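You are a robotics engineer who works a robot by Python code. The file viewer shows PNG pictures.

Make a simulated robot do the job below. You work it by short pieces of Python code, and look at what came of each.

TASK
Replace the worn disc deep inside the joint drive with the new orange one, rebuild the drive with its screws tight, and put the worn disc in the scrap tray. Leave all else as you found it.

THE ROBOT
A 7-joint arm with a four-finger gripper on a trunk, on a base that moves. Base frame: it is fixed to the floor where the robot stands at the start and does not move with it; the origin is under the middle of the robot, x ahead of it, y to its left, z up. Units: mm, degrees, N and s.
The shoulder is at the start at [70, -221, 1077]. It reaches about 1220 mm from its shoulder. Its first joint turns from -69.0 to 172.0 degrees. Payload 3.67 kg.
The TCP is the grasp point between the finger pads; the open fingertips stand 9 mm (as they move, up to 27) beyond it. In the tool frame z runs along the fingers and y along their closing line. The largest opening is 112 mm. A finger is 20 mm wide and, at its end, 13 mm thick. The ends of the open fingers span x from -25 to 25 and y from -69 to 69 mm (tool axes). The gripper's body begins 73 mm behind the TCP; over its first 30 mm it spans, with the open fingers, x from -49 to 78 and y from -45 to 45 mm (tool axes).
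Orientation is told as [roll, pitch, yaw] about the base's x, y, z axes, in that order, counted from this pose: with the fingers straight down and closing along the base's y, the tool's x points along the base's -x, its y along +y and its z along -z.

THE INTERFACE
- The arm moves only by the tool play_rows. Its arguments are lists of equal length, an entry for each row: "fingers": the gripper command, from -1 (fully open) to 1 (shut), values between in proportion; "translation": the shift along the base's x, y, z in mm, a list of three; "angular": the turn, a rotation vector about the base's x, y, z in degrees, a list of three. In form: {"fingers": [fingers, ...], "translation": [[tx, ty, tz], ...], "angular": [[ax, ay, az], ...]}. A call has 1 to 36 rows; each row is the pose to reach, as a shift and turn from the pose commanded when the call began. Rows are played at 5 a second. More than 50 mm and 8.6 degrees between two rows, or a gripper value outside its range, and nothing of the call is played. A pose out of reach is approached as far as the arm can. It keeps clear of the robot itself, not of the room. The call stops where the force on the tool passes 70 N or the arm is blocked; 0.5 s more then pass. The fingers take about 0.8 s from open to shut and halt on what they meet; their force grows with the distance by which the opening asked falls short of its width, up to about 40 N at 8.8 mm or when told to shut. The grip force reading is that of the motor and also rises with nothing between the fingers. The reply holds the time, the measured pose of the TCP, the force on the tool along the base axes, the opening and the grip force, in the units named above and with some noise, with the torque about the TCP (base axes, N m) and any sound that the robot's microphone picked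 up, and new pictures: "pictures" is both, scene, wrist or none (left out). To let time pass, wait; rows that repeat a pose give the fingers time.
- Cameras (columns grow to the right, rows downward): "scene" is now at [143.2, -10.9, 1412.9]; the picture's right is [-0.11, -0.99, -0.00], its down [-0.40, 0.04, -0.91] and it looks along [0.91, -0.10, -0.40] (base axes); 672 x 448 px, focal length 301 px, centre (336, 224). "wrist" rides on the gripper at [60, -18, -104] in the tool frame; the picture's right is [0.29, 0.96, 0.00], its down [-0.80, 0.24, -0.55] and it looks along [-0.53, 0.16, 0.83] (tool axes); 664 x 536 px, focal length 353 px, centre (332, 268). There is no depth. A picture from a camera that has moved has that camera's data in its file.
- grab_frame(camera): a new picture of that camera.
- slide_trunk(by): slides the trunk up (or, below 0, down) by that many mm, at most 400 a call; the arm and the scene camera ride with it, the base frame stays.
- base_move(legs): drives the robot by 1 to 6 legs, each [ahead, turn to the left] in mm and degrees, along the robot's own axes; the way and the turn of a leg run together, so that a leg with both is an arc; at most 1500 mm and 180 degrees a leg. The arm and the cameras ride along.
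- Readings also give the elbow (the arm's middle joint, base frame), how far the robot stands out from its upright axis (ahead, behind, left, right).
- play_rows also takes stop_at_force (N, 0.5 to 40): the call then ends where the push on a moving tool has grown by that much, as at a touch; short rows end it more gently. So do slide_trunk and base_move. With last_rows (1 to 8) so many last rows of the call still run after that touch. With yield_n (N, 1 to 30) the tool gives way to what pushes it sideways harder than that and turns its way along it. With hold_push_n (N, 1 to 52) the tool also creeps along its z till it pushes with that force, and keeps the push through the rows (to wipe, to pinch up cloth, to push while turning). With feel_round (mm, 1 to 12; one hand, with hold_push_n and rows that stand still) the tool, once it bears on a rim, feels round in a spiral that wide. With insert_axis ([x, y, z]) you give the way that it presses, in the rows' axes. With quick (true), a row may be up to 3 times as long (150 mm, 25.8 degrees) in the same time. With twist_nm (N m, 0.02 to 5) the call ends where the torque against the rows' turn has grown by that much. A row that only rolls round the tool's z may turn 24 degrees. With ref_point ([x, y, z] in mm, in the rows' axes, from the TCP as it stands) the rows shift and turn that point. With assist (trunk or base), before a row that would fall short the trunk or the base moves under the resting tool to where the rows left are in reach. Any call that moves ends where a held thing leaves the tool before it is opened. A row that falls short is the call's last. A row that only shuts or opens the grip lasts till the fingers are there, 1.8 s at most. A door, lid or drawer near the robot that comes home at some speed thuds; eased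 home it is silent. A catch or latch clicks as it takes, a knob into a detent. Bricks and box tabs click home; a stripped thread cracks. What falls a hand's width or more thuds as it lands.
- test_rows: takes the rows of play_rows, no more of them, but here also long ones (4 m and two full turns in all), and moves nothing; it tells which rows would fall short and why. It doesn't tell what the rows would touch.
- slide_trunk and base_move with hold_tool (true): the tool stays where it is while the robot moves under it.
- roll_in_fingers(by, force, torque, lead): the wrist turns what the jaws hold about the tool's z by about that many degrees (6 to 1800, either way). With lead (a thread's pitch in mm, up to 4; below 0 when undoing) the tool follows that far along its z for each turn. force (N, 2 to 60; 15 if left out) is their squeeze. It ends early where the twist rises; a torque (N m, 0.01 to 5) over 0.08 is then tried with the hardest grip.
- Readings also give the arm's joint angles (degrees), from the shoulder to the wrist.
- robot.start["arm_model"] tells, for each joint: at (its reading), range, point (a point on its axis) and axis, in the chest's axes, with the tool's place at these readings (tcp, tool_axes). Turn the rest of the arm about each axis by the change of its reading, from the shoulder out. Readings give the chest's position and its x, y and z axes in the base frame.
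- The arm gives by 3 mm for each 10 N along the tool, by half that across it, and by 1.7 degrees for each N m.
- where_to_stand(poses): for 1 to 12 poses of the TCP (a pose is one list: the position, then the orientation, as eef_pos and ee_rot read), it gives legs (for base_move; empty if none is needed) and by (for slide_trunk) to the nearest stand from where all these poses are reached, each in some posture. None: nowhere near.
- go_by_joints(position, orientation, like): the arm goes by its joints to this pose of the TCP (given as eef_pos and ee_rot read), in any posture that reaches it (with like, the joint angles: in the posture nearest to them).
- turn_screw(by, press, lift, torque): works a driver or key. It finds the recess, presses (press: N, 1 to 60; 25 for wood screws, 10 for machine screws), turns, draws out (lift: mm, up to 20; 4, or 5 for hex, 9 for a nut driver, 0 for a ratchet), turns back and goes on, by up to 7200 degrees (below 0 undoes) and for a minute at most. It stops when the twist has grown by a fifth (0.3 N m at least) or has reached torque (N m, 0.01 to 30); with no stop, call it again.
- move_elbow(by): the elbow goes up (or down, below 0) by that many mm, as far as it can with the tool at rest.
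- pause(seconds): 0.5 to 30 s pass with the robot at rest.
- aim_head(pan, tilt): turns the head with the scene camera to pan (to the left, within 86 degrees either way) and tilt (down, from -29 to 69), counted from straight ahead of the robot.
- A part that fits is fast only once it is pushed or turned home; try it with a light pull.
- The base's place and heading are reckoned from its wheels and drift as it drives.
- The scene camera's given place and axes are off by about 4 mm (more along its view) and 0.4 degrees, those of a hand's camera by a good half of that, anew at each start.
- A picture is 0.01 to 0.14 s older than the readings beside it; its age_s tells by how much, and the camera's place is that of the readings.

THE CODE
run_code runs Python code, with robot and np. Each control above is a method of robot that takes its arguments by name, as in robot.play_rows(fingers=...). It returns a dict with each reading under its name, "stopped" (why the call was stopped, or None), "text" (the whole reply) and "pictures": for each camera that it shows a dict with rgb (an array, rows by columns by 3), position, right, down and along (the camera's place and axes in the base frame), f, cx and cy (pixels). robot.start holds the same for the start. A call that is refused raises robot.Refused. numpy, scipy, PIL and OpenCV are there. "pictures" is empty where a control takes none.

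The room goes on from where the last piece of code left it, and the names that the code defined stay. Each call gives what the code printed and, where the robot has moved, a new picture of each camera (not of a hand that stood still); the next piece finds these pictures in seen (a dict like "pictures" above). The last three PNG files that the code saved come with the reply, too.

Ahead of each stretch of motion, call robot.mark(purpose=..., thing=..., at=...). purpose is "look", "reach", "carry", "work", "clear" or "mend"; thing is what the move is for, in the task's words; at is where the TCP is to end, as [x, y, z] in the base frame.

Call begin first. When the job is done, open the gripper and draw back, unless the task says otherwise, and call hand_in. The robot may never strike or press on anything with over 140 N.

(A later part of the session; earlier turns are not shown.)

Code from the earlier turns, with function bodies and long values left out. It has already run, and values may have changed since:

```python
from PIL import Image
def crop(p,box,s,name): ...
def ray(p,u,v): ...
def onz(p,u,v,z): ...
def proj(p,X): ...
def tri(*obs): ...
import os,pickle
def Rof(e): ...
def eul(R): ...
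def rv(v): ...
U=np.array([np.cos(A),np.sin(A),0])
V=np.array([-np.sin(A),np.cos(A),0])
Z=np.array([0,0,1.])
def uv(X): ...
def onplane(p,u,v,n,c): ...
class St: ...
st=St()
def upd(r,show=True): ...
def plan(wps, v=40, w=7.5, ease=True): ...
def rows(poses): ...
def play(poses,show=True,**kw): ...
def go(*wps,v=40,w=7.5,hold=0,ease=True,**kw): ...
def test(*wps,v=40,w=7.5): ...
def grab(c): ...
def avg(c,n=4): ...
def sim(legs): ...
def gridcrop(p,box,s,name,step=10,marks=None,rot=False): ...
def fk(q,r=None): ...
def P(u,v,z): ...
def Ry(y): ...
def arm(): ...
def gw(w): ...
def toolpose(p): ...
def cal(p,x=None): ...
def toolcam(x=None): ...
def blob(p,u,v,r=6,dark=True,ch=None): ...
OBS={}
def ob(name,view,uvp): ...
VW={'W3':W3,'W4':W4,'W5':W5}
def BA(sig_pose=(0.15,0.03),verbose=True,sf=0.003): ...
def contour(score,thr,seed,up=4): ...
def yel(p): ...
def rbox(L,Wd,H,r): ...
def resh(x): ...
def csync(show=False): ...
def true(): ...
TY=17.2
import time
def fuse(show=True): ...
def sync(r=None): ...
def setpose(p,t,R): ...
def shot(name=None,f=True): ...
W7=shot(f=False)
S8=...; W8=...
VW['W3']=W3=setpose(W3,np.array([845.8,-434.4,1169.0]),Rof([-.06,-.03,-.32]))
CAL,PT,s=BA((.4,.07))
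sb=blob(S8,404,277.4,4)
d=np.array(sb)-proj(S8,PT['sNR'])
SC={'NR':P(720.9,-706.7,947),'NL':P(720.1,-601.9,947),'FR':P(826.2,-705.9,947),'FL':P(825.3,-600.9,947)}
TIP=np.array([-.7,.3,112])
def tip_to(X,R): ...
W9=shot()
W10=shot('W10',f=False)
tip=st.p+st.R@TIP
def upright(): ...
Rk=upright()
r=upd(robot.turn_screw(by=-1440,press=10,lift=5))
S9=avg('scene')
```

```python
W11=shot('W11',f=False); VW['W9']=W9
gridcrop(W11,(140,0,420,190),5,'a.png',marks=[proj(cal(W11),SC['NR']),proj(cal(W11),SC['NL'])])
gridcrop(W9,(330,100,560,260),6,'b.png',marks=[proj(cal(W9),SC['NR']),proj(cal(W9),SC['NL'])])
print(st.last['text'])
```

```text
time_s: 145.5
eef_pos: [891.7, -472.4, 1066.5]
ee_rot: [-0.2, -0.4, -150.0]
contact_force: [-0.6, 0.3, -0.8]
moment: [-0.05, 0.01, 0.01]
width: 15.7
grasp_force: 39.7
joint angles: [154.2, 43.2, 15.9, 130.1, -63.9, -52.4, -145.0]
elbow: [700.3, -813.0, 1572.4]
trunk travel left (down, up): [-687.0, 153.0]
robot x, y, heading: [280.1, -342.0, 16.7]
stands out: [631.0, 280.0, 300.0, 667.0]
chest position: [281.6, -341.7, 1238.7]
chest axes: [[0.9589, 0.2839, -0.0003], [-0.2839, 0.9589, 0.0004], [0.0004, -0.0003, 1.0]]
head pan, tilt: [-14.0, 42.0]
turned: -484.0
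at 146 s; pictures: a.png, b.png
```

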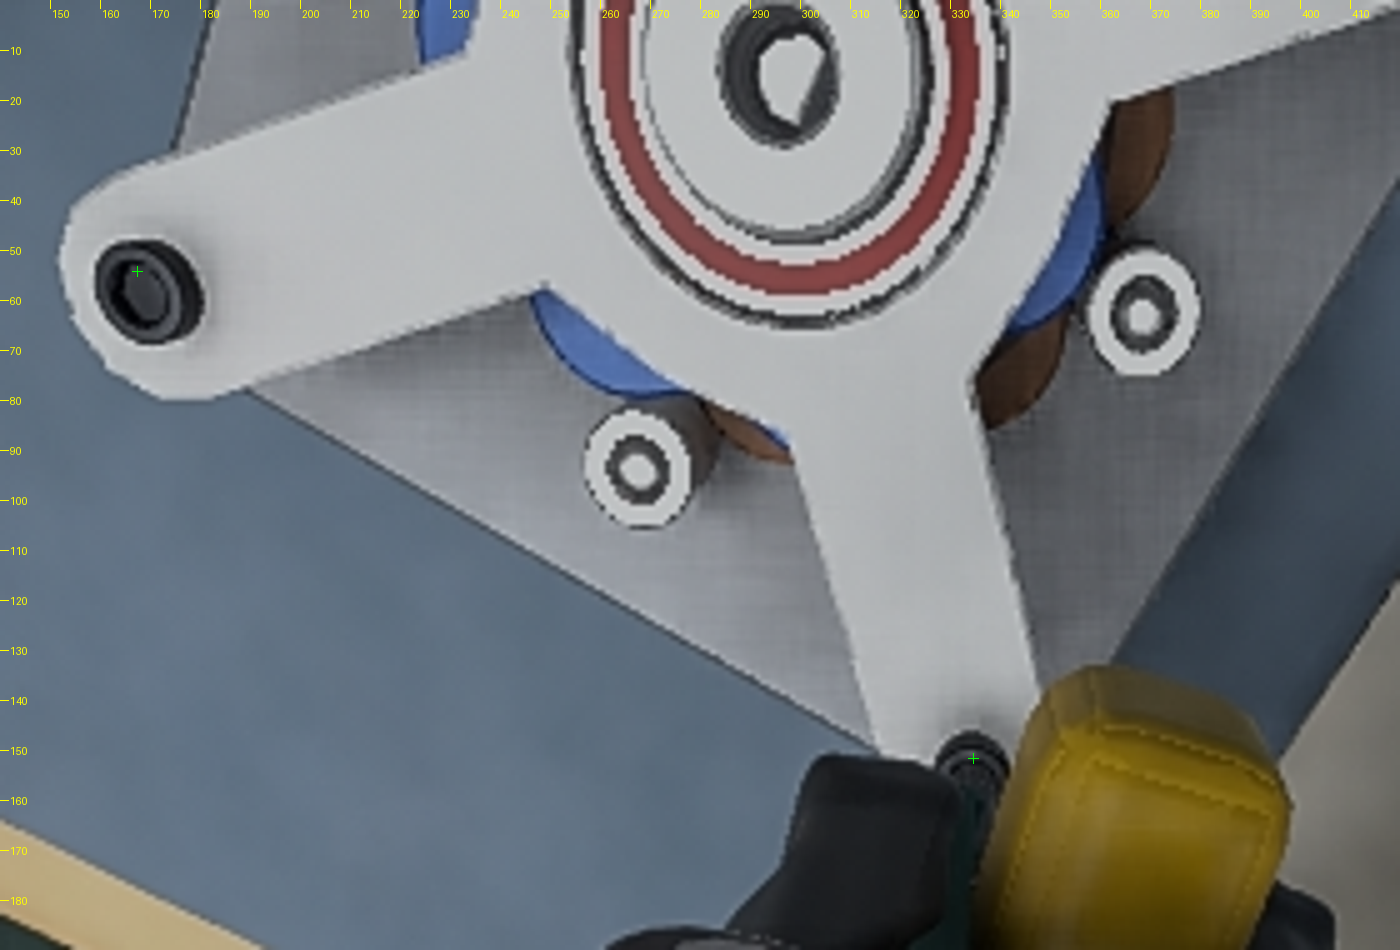

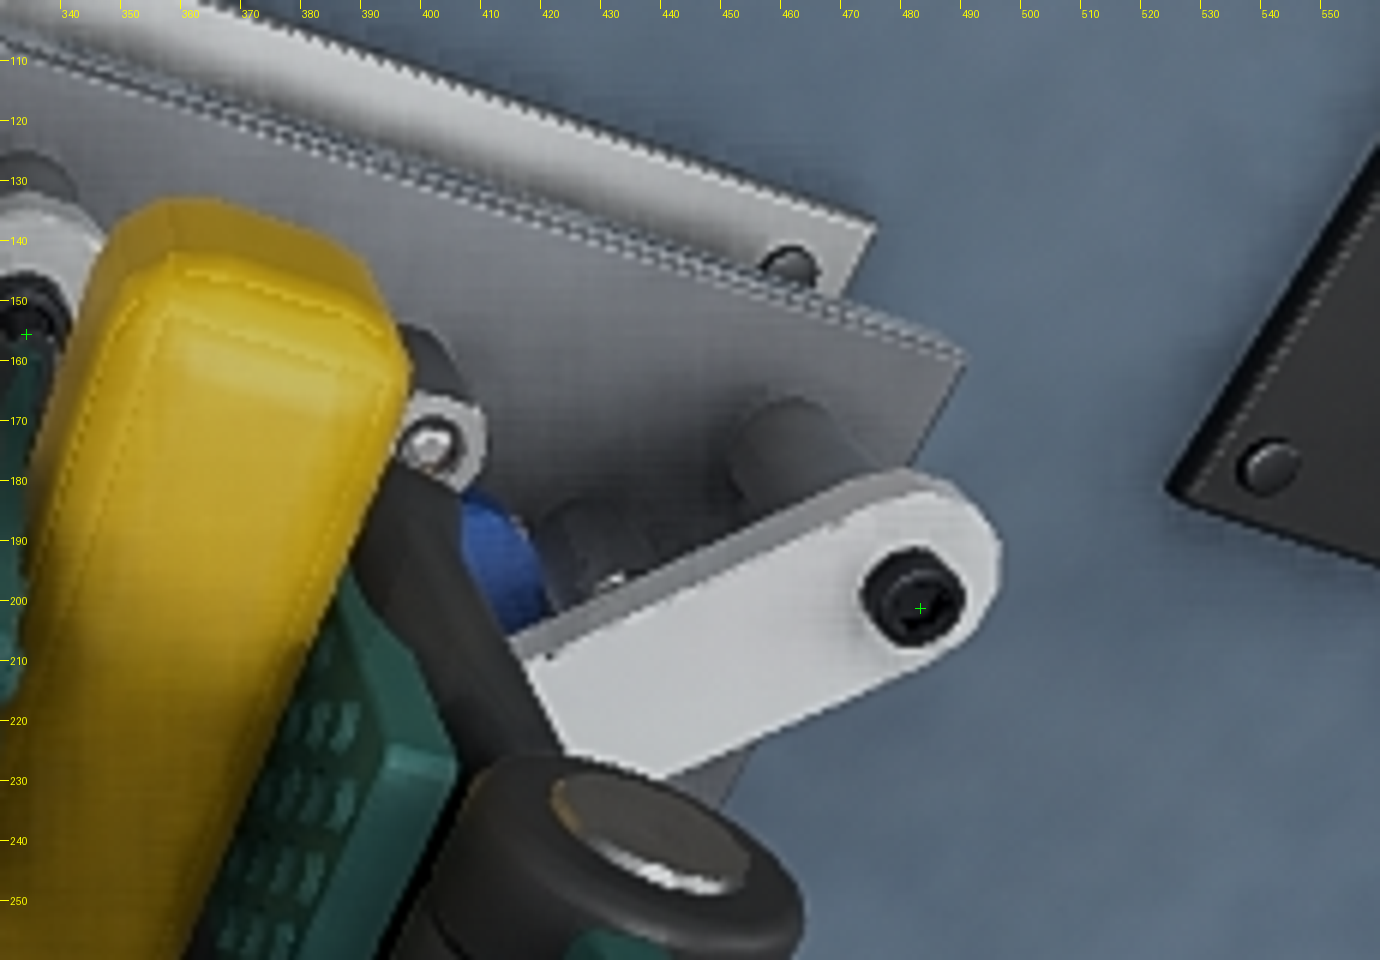

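```python
ob('sNL','W9',blob(W9,482,199.3,12));ob('sNL','W10',blob(W10,163.3,107.8,14));ob('sNL','W11',blob(W11,169.8,58.3,15))
ob('rN','W3',(338,157.6));ob('rN','W9',(402.2,174.3));ob('rN','W10',(260.3,114.8));ob('rN','W11',(267.5,93.8))
ob('rR','W3',(294.3,201.2));ob('rR','W10',(349.4,57.0));ob('rR','W11',(368.5,62.6))
ob('rL','W3',(381.6,200.7));ob('rL','W10',(191.2,6.8))
ob('hub','W3',(338.1,213.7));ob('hub','W10',(264.4,32.7));ob('hub','W11',(295.7,14))
ob('bNL','W9',(476.3,137.3));ob('plNL','W9',(491.3,160))
ob('pg2','W3',blob(W3,467.6,124.3,4,dark=False)); del OBS['pg2']
ob('pg2','W8',(523.6,168.3));ob('pg2','W9',(541.7,177.7));ob('pg2','W3',(467.5,124.3))
ob('cardb','W10',(440,42));ob('cardb','W11',(448,74));ob('cardb','W8',(254.3,166.5));ob('cardb','W3',(247.2,194))
VSIG={'W10':2,'W11':2}
CAL,PT,s=BA((.5,.08))
print(s.fun[np.abs(s.fun)>2])
```

```text
cost 21.409729372655903 220 cal [ 1.53 -1.82 -0.03  0.14 -0.12 -0.16] -3.0458712964283395e-05 sd [0.68 0.28 1.6  0.08 0.12 0.09 0.  ] finger [ 24.42   5.25  25.23  26.61  26.13 -18.34]
h1 [ 932.6  -867.82  857.  ]
h2 [ 932.78 -908.13  857.47]
h3 [ 933.09 -948.07  857.53]
h4 [ 933.37 -988.16  857.82]
hb [ 907.23 -827.97  839.1 ]
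hb2 [ 956.92 -827.29  839.3 ]
hb3 [  910.07 -1078.36   836.52]
rb1 [ 949.92 -847.99  857.06]
rb2 [ 914.21 -848.15  856.6 ]
or [1086.55 -703.29  846.39]
sNR [ 720.44 -707.1   942.86]
sNL [ 718.86 -602.55  945.86]
bNL [ 696.1  -581.08  842.1 ]
plNL [ 701.35 -585.1   895.07]
rN [ 725.07 -654.47  922.74]
rR [ 771.68 -700.55  921.24]
rL [ 770.59 -607.95  922.34]
hub [ 771.54 -654.1   952.63]
pg2 [ 709.55 -506.32  847.11]
cardb [ 796.65 -770.96  836.87]
[-2.18]
at 146 s; pictures: none, as the robot has not moved
```

```python
DC=P(771.5,-654.3,0); U2=rv([0,0,.6])@U; V2=rv([0,0,.6])@V
def D(a,b,z): return DC+U2*a+V2*b+Z*z
SC={'NR':D(-52.3,-52.3,949),'NL':D(-52.3,52.3,949),'FR':D(52.3,-52.3,949),'FL':D(52.3,52.3,949)}
TIP=np.array([.3,.2,112])
LOG=[]
def screw(name,by,**kw):
    t0=time.time()
    r=upd(robot.turn_screw(by=by,**{'press':10,'lift':5,**kw})); sync(); tip=st.p+st.R@TIP
    LOG.append((name,r.get('turned'),uv(tip))); print(name,'turned',r.get('turned'),'tip',uv(tip),'vs screw',uv(tip-SC[name]),'wall',round(time.time()-t0)); return r
def reset_up(dz=1):
    tip=st.p+st.R@TIP; Rk=upright(); return go((tip_to(tip+Z*dz,Rk),Rk,1),v=10,show=False)
reset_up(.5)
r=screw('NR',-1440)
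W12=shot(f=False);S9=avg('scene'); gridcrop(S9,(370,230,440,300),12,'b.png'); gridcrop(W12,(290,110,400,220),8,'a.png')
```

```text
t 201.9 pos [891.2, -471.2, 1066.9] rot [-0.2, -0.4, -158.1] F [0.2, 0.1, -0.3] M [0.03, -0.01, -0.03] w 15.7 gf 39.5 stop None
    turned: -293.0
NR turned -293.0 tip [ 719.52 -706.73  955.17] vs screw [-0.23  0.42  6.17] wall 40
at 202 s; pictures: scene, wrist, b.png, a.png
```

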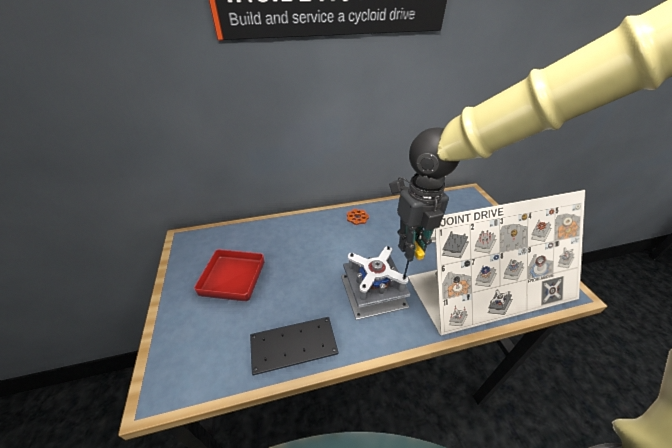

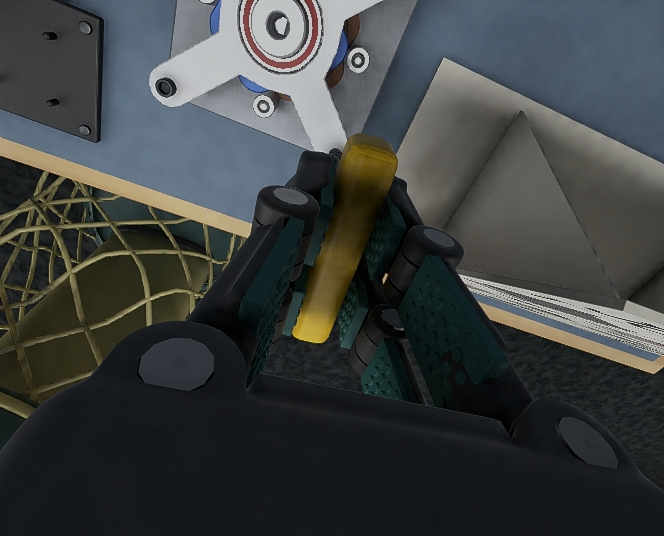

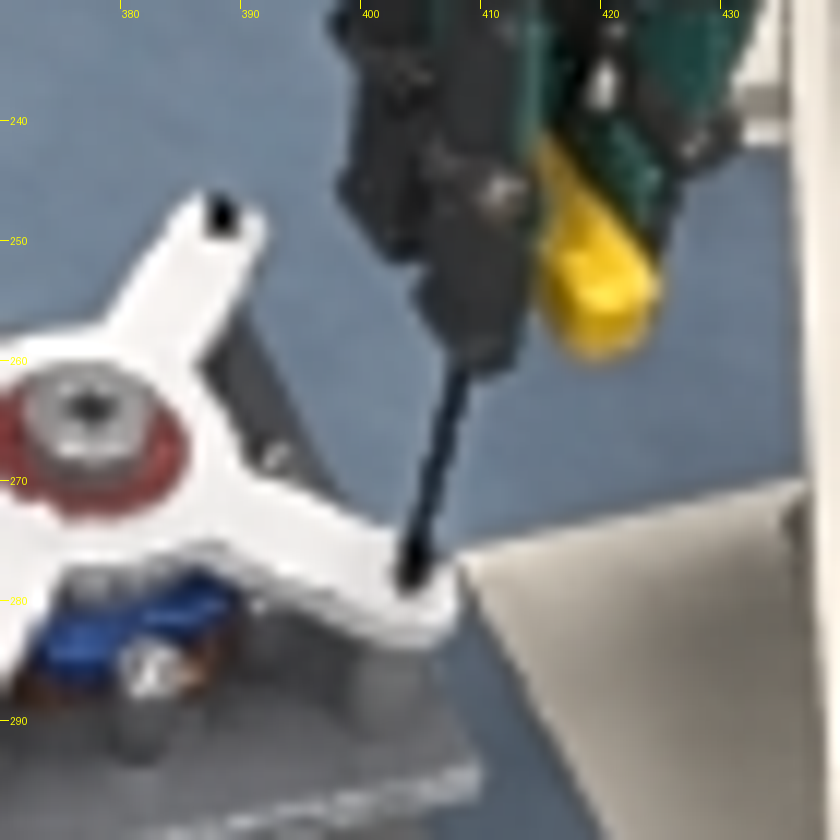

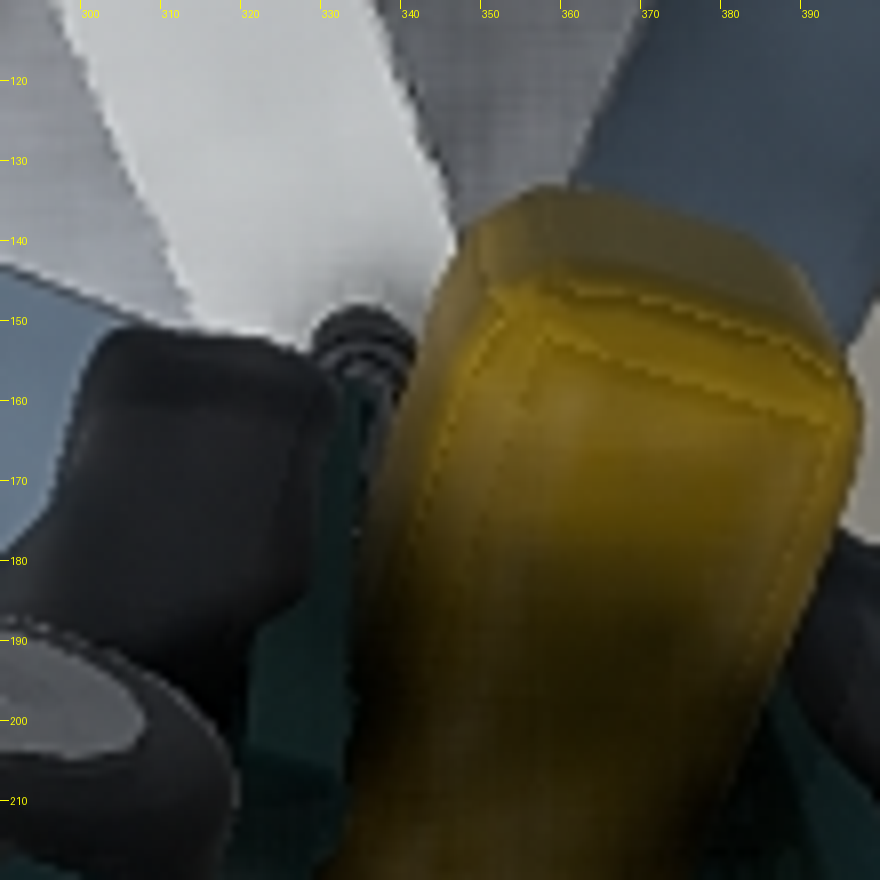

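```python
def raw(seq,g=None,show=True,**kw):
    # seq: list of (dz_up, turn_ccw) relative to the call's start, along/about the tool axis
    ax=-st.R[:,2]; g=st.g if g is None else g
    r=robot.play_rows(fingers=[g]*len(seq),translation=[(ax*d).tolist() for d,a in seq],angular=[(ax*a).tolist() for d,a in seq],**kw); upd(r,False)
    if r['stopped']: sync()
    else: st.p=st.p+ax*seq[-1][0]; st.R=rv(ax*seq[-1][1])@st.R
    if show: print('t',r['time_s'],'cmd z %.2f yaw %.1f'%(st.p[2],eul(st.R)[2]),'meas',uv(r['eef_pos']),r['ee_rot'],'F',r.get('mean force',r['contact_force']),'M',r['moment'],r['stopped'],r.get('sound',''))
    return r
robot.mark(purpose='work',thing='near right screw: undo',at=(st.p-Z*5).tolist())
r=raw([(-2,0),(-4,0),(-5.8,0),(-5.8,0),(-5.8,0),(-5.8,0)]); print(r['text'])
```

```text
t 203.1 cmd z 1061.37 yaw -158.0 meas [ 719.17 -707.44 1061.9 ] [-0.2, -0.4, -158.1] F [0.21, 0.06, -0.21] M [0.03, -0.01, 0.0] None 
time_s: 203.1
eef_pos: [891.3, -472.5, 1061.9]
ee_rot: [-0.2, -0.4, -158.1]
contact_force: [-0.1, 0.0, -0.4]
mean force: [0.21, 0.06, -0.21]
moment: [0.03, -0.01, 0.0]
width: 15.7
grasp_force: 39.4
joint angles: [155.7, 35.7, 10.2, 130.2, -58.0, -44.6, -141.6]
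elbow: [690.0, -761.1, 1613.1]
joints allow a turn about the tool's z of: [250.0, -40.0]
trunk travel left (down, up): [-687.0, 153.0]
robot x, y, heading: [280.1, -342.0, 16.7]
stands out: [635.0, 280.0, 300.0, 614.0]
chest position: [281.6, -342.0, 1238.7]
chest axes: [[0.9588, 0.2839, -0.0002], [-0.2839, 0.9588, 0.0007], [0.0004, -0.0006, 1.0]]
head pan, tilt: [-14.0, 42.0]
at 203 s; pictures: scene, wrist
```

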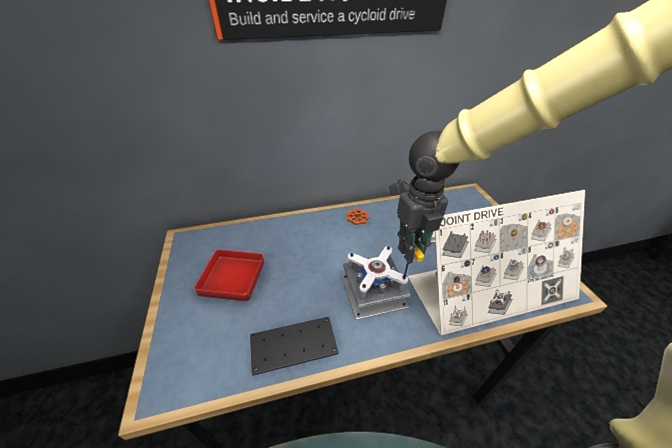

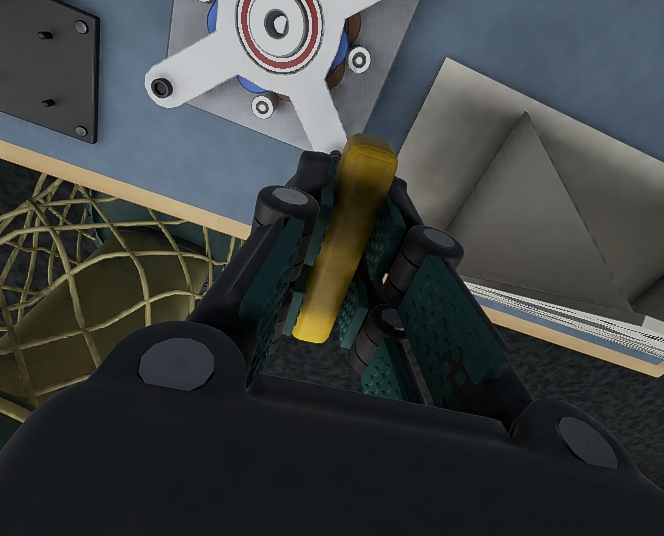

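```python
def mf(r): return np.array(r.get('mean force',r['contact_force']))
for i in range(3):
    r=raw([(-1.5,0)]*4)
    if mf(r)[2]>1.5: break
W12=shot(f=False); gridcrop(W12,(290,110,400,220),8,'a.png')
```

```text
t 204.0 cmd z 1059.87 yaw -158.0 meas [ 719.19 -707.35 1061.9 ] [-0.2, -0.4, -158.1] F [-0.16, 0.56, 3.19] M [0.02, 0.06, 0.0] None
at 204 s; pictures: scene, wrist, a.png
```

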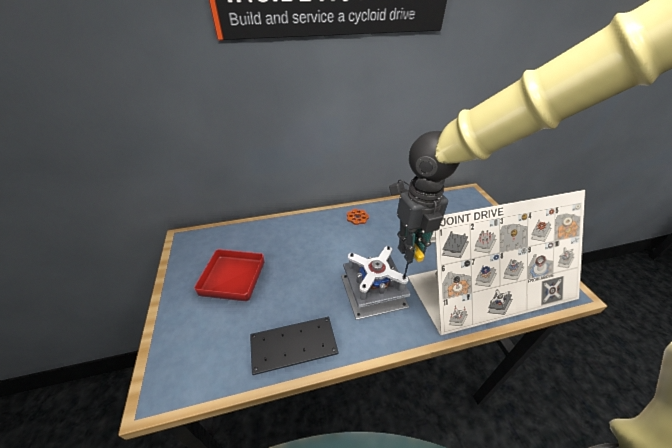

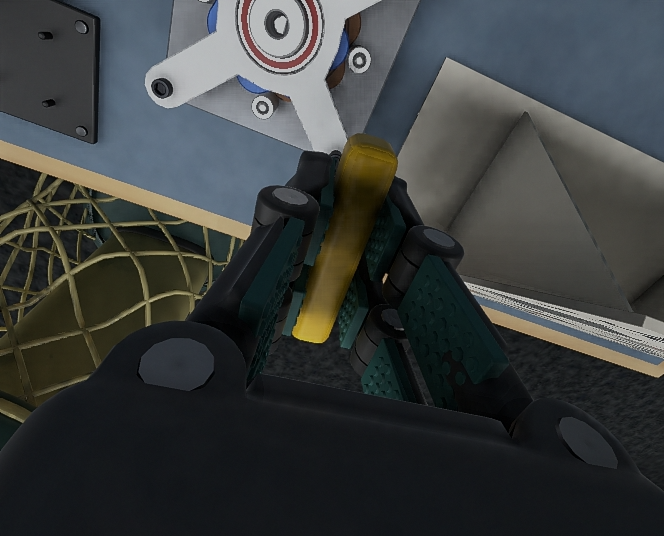

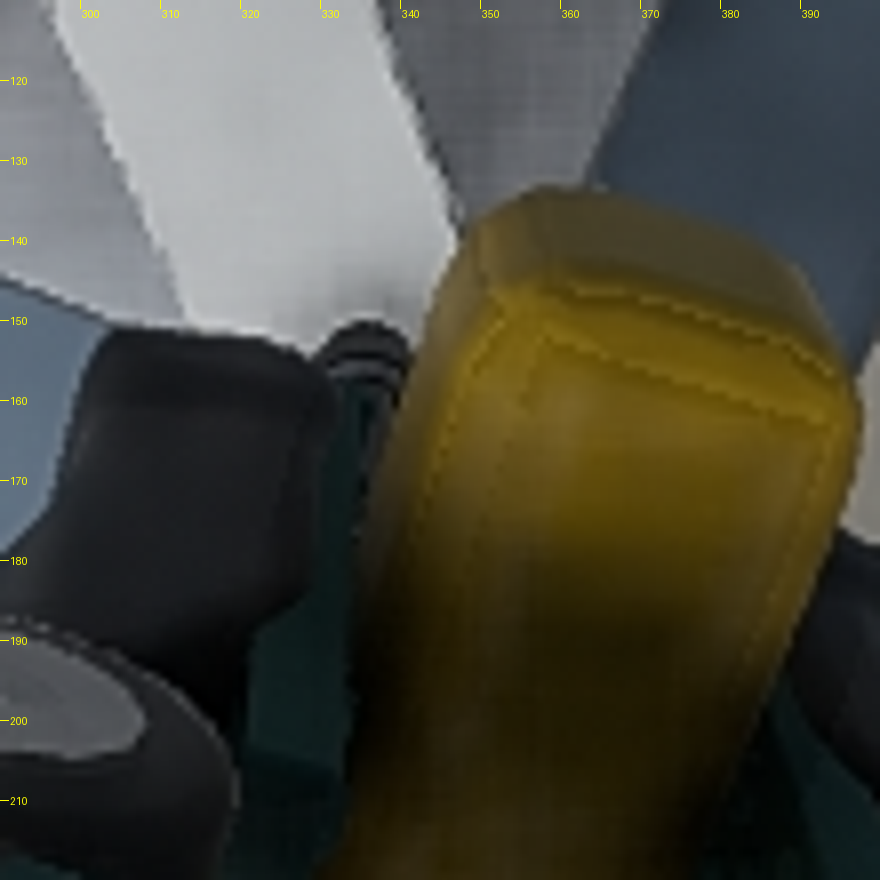

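```python
def turnrows(a,dz=0,z0=0,a0=0,step=20):
    n=int(np.ceil(abs(a)/step)); sp=np.ones(n+1); sp[0]=sp[-1]=.5; s=np.cumsum(sp)/sp.sum()
    return [(z0+dz*x,a0+a*x) for x in s]
r=raw(turnrows(240)+[(0,240)]*3)
W12=shot(f=False); gridcrop(W12,(290,110,400,220),8,'a.png');print(r['joint angles'])
```

```text
t 207.2 cmd z 1059.87 yaw 82.0 meas [ 719.47 -707.12 1061.7 ] [-0.3, 0.7, -111.5] F [0.3, 3.9, 2.2] M [0.41, -0.1, 0.01] None 
[114.2, 69.1, 68.5, 130.4, -82.6, -84.7, -172.6]
at 207 s; pictures: scene, wrist, a.png
```

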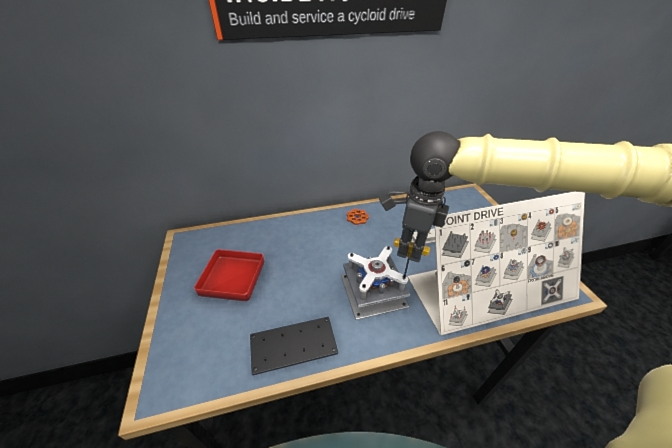

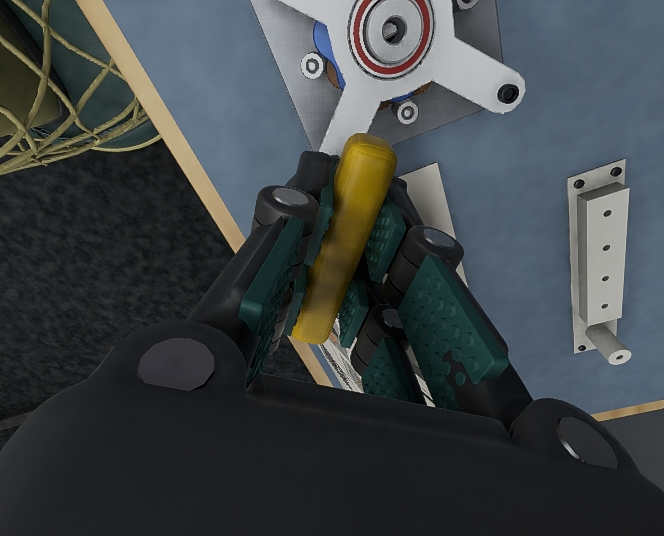

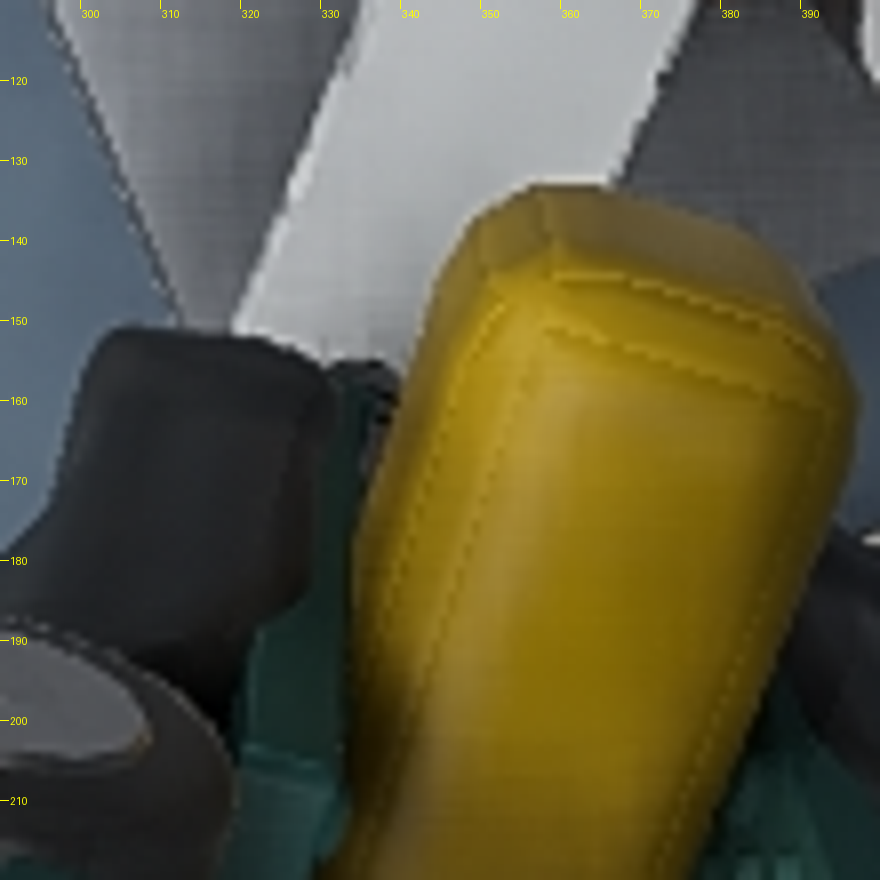

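```python
print(st.last['text']); sync(); print(uv(st.p),eul(st.R),uv(st.p+st.R@TIP))
```

```text
time_s: 207.2
eef_pos: [891.5, -472.1, 1061.7]
ee_rot: [-0.3, 0.7, -111.5]
contact_force: [0.3, 3.9, 2.2]
moment: [0.41, -0.1, 0.01]
width: 15.7
grasp_force: 39.9
joint angles: [114.2, 69.1, 68.5, 130.4, -82.6, -84.7, -172.6]
elbow: [739.4, -929.0, 1316.8]
out of reach, approached as far as the arm can: row 3 (row 3: joint 7 at its end (1 is at the shoulder); short by 0.0 mm and 3.0 degrees)
joints allow a turn about the tool's z of: [340.0, 0.0]
trunk travel left (down, up): [-687.0, 153.0]
robot x, y, heading: [280.1, -342.0, 16.7]
stands out: [605.0, 280.0, 300.0, 782.0]
chest position: [278.7, -342.1, 1238.9]
chest axes: [[0.9588, 0.284, 0.0], [-0.284, 0.9588, 0.0008], [0.0002, -0.0008, 1.0]]
head pan, tilt: [-14.0, 42.0]
[ 719.92 -706.34 1061.  ] [  -0.36    0.82 -111.44] [ 720.7  -704.54  949.02]
at 207 s; pictures: none, as the robot has not moved
```

```python
Wn=shot(f=False);S9=avg('scene'); gridcrop(S9,(380,240,430,295),16,'b.png')
ims=[np.array(gridcrop(w,(280,120,410,350),4,'t.png')) for w in (W9,W11,Wn)]
os.remove('t.png');Image.fromarray(np.hstack(ims)).save('a.png')
```

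```text
at 207 s; pictures: b.png, a.png
```

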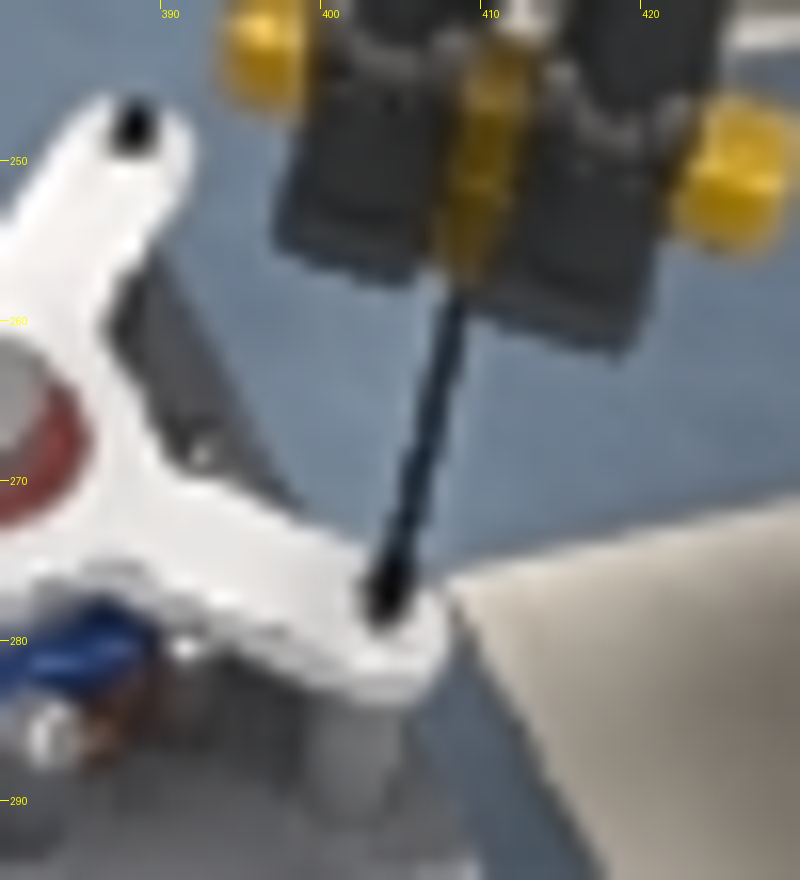

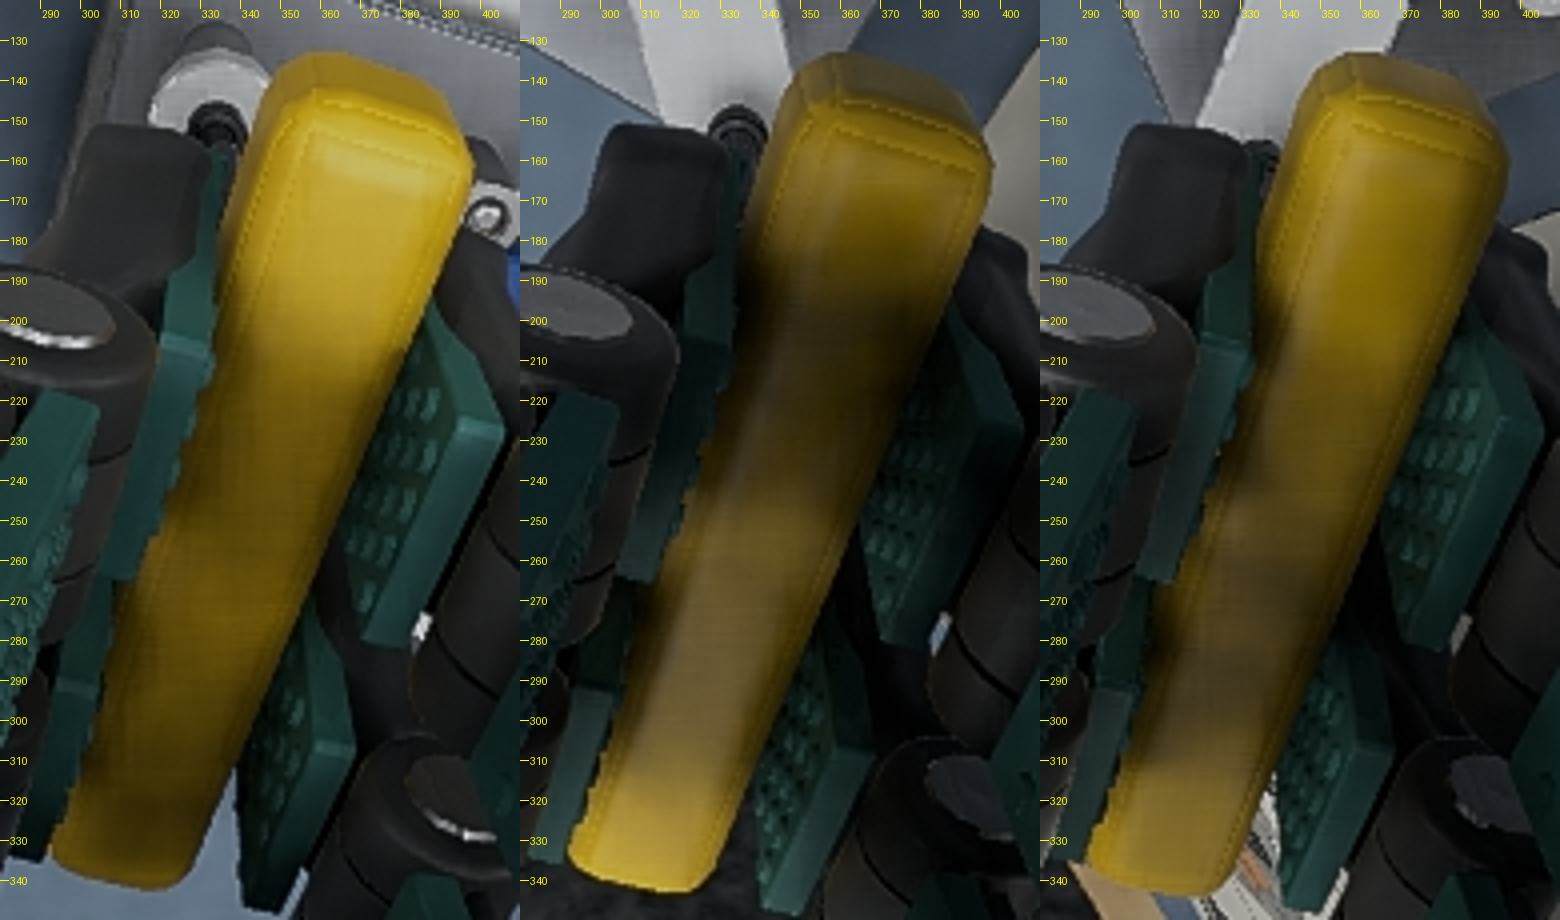

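```python
def hend(p):
    # row of the handle's far end and near end in the hand picture
    y=yel(p); out=[]
    c=y[325:355,306:318].mean(1); t=(c[:8].mean()+c[-5:].mean())/2; i=np.where(c>t)[0].max(); out.append(325+i+.5+(c[i]-t)/(c[i]-c[i+1]))
    c=y[124:142,358:368].mean(1); t=(c[:5].mean()+c[-5:].mean())/2; i=np.where(c<t)[0].max(); out.append(124+i+.5+(t-c[i])/(c[i+1]-c[i]))
    return np.array(out)
for w in (W7,W8,W9,W10,W11,Wn): print(hend(w))
def nudge(d,n=4,show=True,**kw):
    r=play([(st.p+np.array(d,float),st.R,st.g)]*n,show=False,**kw)
    if show: print('t',r['time_s'],'cmd',uv(st.p),'meas',uv(r['eef_pos']),r['ee_rot'],'F',uv(mf(r)),'M',r['moment'],'w',r['width'],r['stopped'] or '',r.get('sound',''))
    return r
robot.mark(purpose='mend',thing='T-handle key: set it straight in the fingers',at=(st.p-V*4).tolist())
xt=st.R[:,0].copy()
r=nudge(-xt*2-Z*.7,5); print(hend(avg('wrist')),r['joint angles'])
```

```text
[341.76 133.35]
[341.89 133.3 ]
[341.84 133.22]
[342.6  133.32]
[342.78 133.52]
[343.51 133.71]
t 208.2 cmd [ 718.69 -707.92 1060.27] meas [ 719.2  -707.66 1061.7 ] [-0.2, 1.1, -111.4] F [3.1  4.72 3.11] M [0.62, -0.14, 0.0] w 15.7  
[343.36 133.75] [112.6, 69.6, 70.4, 130.6, -83.0, -85.2, -172.7]
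at 208 s; pictures: scene, wrist
```

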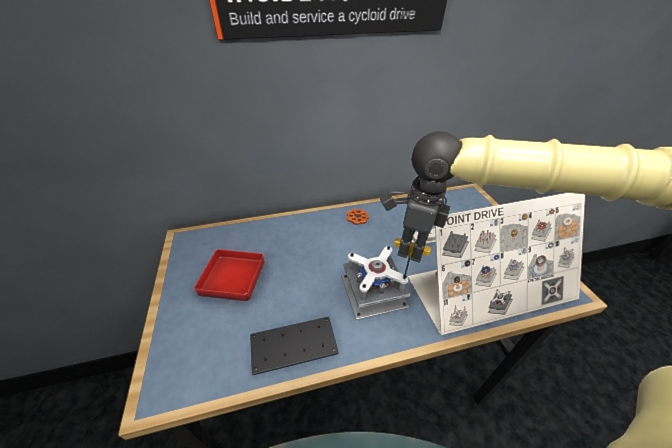

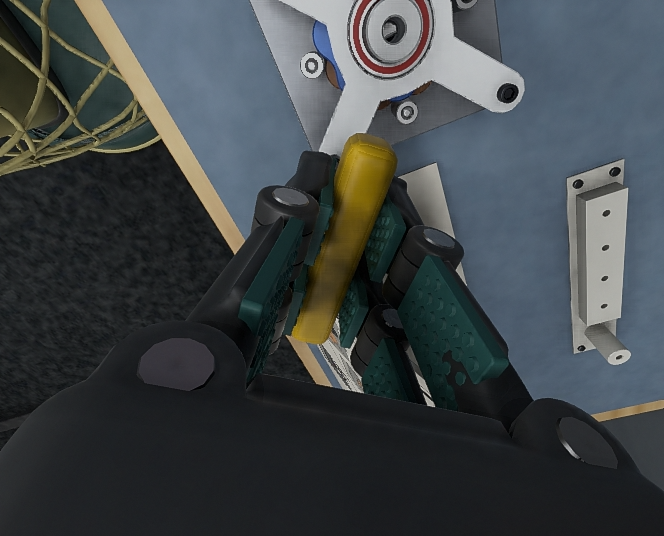

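```python
for i in range(3):
    r=nudge(-xt*1.8-Z*.2,4); h=hend(avg('wrist')); print(h)
    if h[0]<342.4 or r['stopped'] or np.linalg.norm(mf(r)[:2])>10 or np.linalg.norm(mf(r)[:2])<3: break
Wn=avg('wrist'); gridcrop(Wn,(290,110,400,220),8,'a.png')
```

```text
t 209.1 cmd [ 717.58 -709.34 1060.05] meas [ 717.57 -707.9  1060.3 ] [-0.3, 1.3, -111.6] F [4.5  5.74 5.53] M [0.74, -0.22, 0.03] w 15.7  
[343.12 133.96]
t 210.1 cmd [ 716.47 -710.75 1059.82] meas [ 717.49 -709.55 1060.2 ] [-0.3, 1.4, -111.5] F [4.53 5.75 5.59] M [0.72, -0.23, -0.02] w 15.7  
[342.11 134.71]
at 210 s; pictures: scene, wrist, a.png
```

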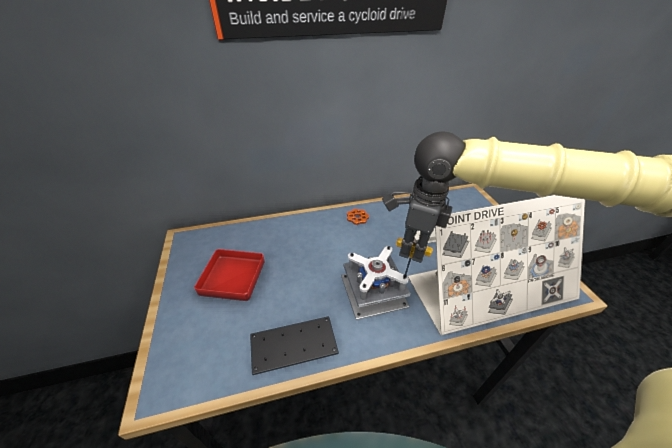

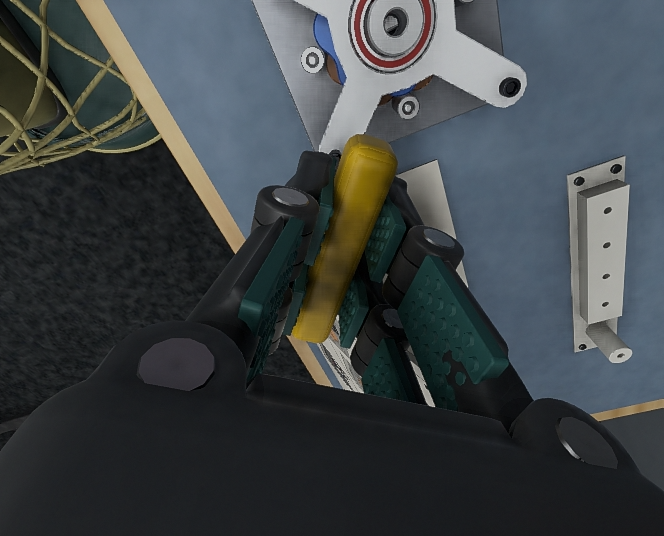

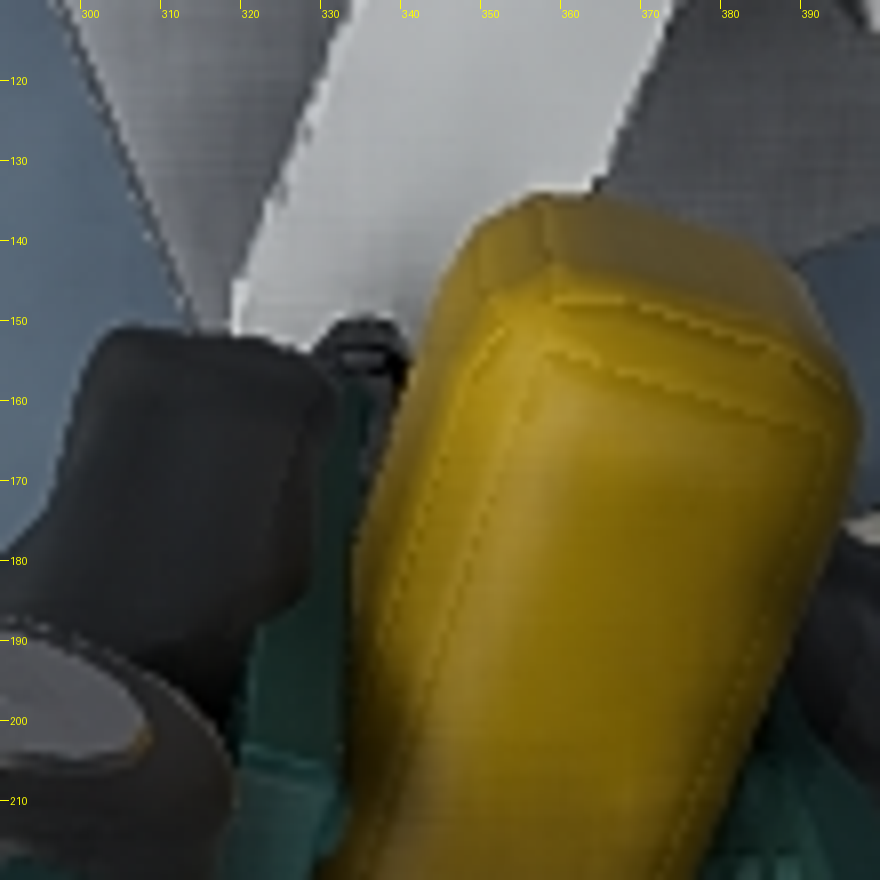

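```python
r=nudge(xt*3.9+Z*.8,4); print(hend(avg('wrist')))
z_seat=st.p[2]+mf(r)[2]*.3; print('seat z',z_seat)
robot.mark(purpose='work',thing='near right screw: undo',at=(st.p+Z*7).tolist())
Wa=avg('wrist')
r=raw([(3,0),(6,0),(7,0),(7,0),(7,0)]); fuse()
Wb=avg('wrist');S9=avg('scene'); gridcrop(S9,(380,240,430,295),16,'b.png')
Image.fromarray(np.hstack([np.array(gridcrop(w,(310,130,360,180),14,'a.png')) for w in (Wa,Wb)])).save('a.png')
```

```text
t 211.0 cmd [ 718.88 -707.68 1060.68] meas [ 717.59 -707.81 1060.5 ] [-0.1, 0.2, -111.5] F [1.43 0.6  3.85] M [0.11, -0.08, -0.02] w 15.7  
[342.12 134.79]
seat z 1061.832772992655
t 212.1 cmd z 1067.68 yaw -111.4 meas [ 717.71 -708.47 1067.2 ] [-0.2, -0.1, -111.6] F [-0.77, 0.2, -0.45] M [-0.01, -0.03, 0.0] None 
  innov [-1.14 -0.68 -0.48] [ 1.03 -0.47 -0.59] [-0.89  0.16 -0.09] -> est [ 718.81 -708.23 1067.26] [  -0.23    0.17 -111.5 ]
at 212 s; pictures: scene, wrist, b.png, a.png
```

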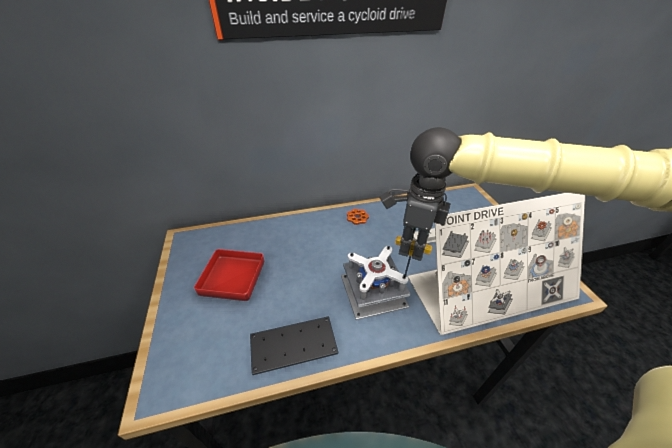

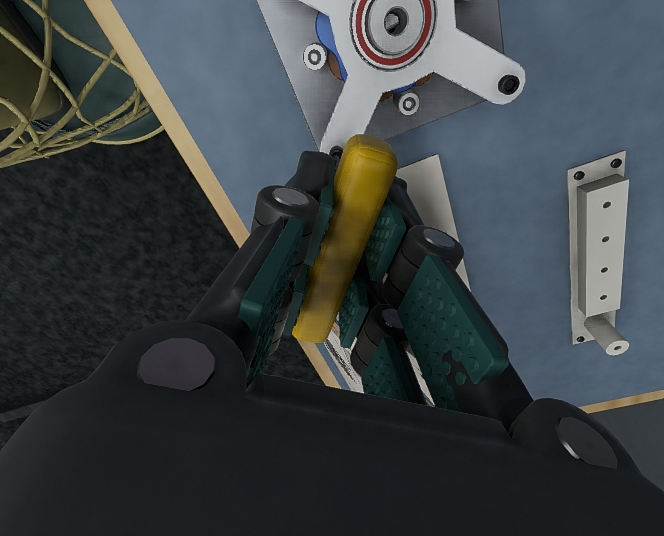

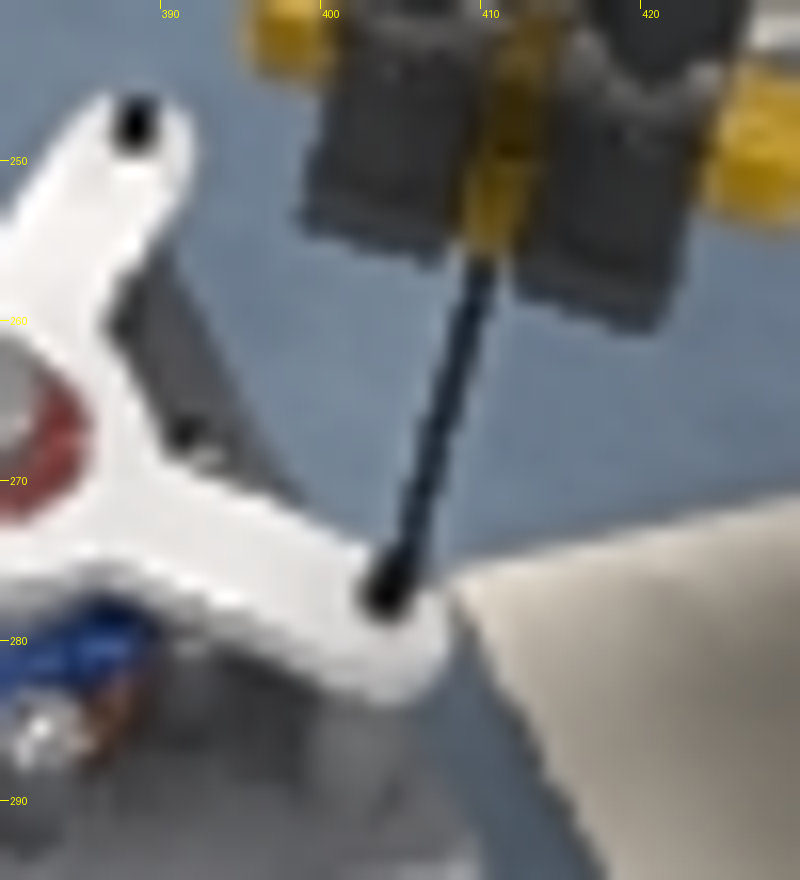

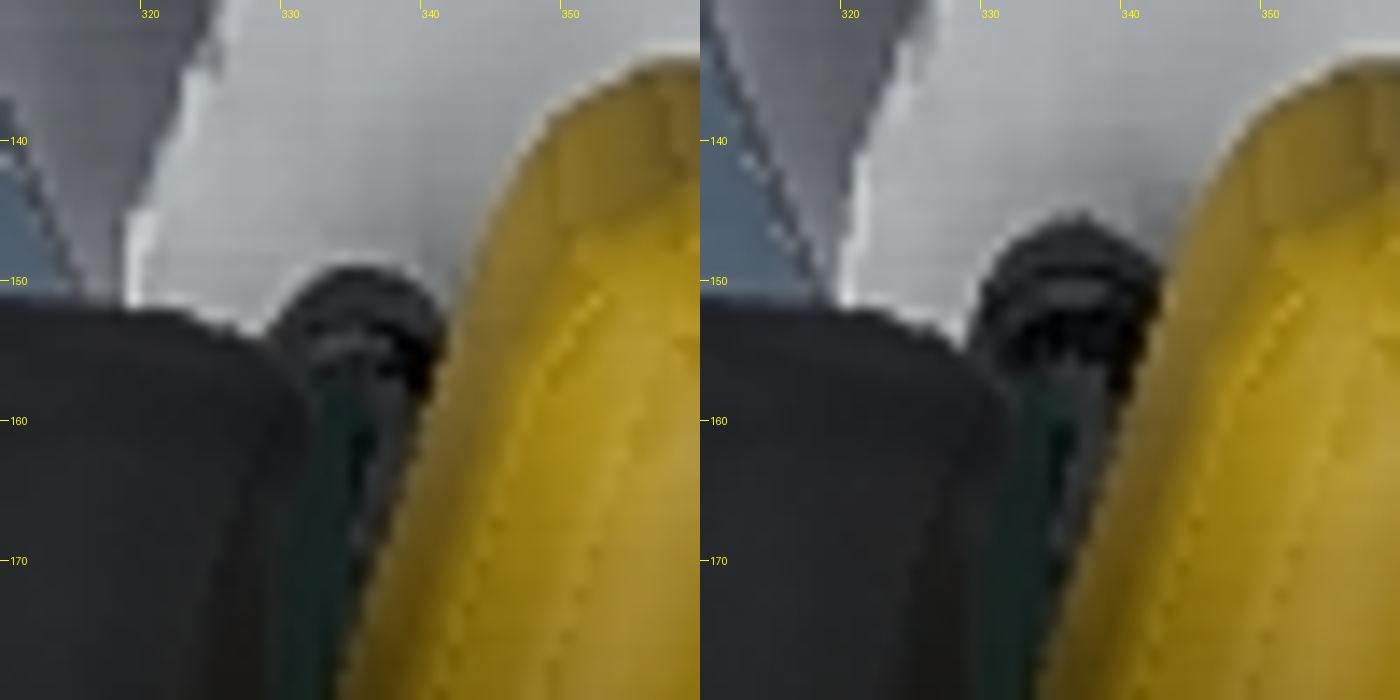

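```python
r=raw(turnrows(-300,step=22)+[(0,-300)]); fuse(); print(r['joint angles'],r['elbow'])
print('tip vs screw',uv(st.p+st.R@TIP-SC['NR']))
Wc=avg('wrist')
Image.fromarray(np.hstack([np.array(gridcrop(w,(310,130,360,180),14,'a.png')) for w in (Wb,Wc)])).save('a.png')
```

```text
t 215.8 cmd z 1067.26 yaw -51.5 meas [ 717.15 -708.61 1067.1 ] [0.5, 0.2, -51.2] F [-0.3, -0.1, -1.0] M [-0.01, -0.02, -0.01] None 
  innov [-1.66 -0.38 -0.16] [-1.88 -0.19  0.84] [ 0.24 -0.4   0.29] -> est [ 718.03 -708.36 1067.41] [  0.23   0.26 -51.37]
[113.4, 69.4, 70.1, 130.7, -82.6, -86.0, 127.3] [736.9, -931.4, 1312.7]
tip vs screw [-1.42 -0.22  6.42]
at 216 s; pictures: scene, wrist, a.png
```

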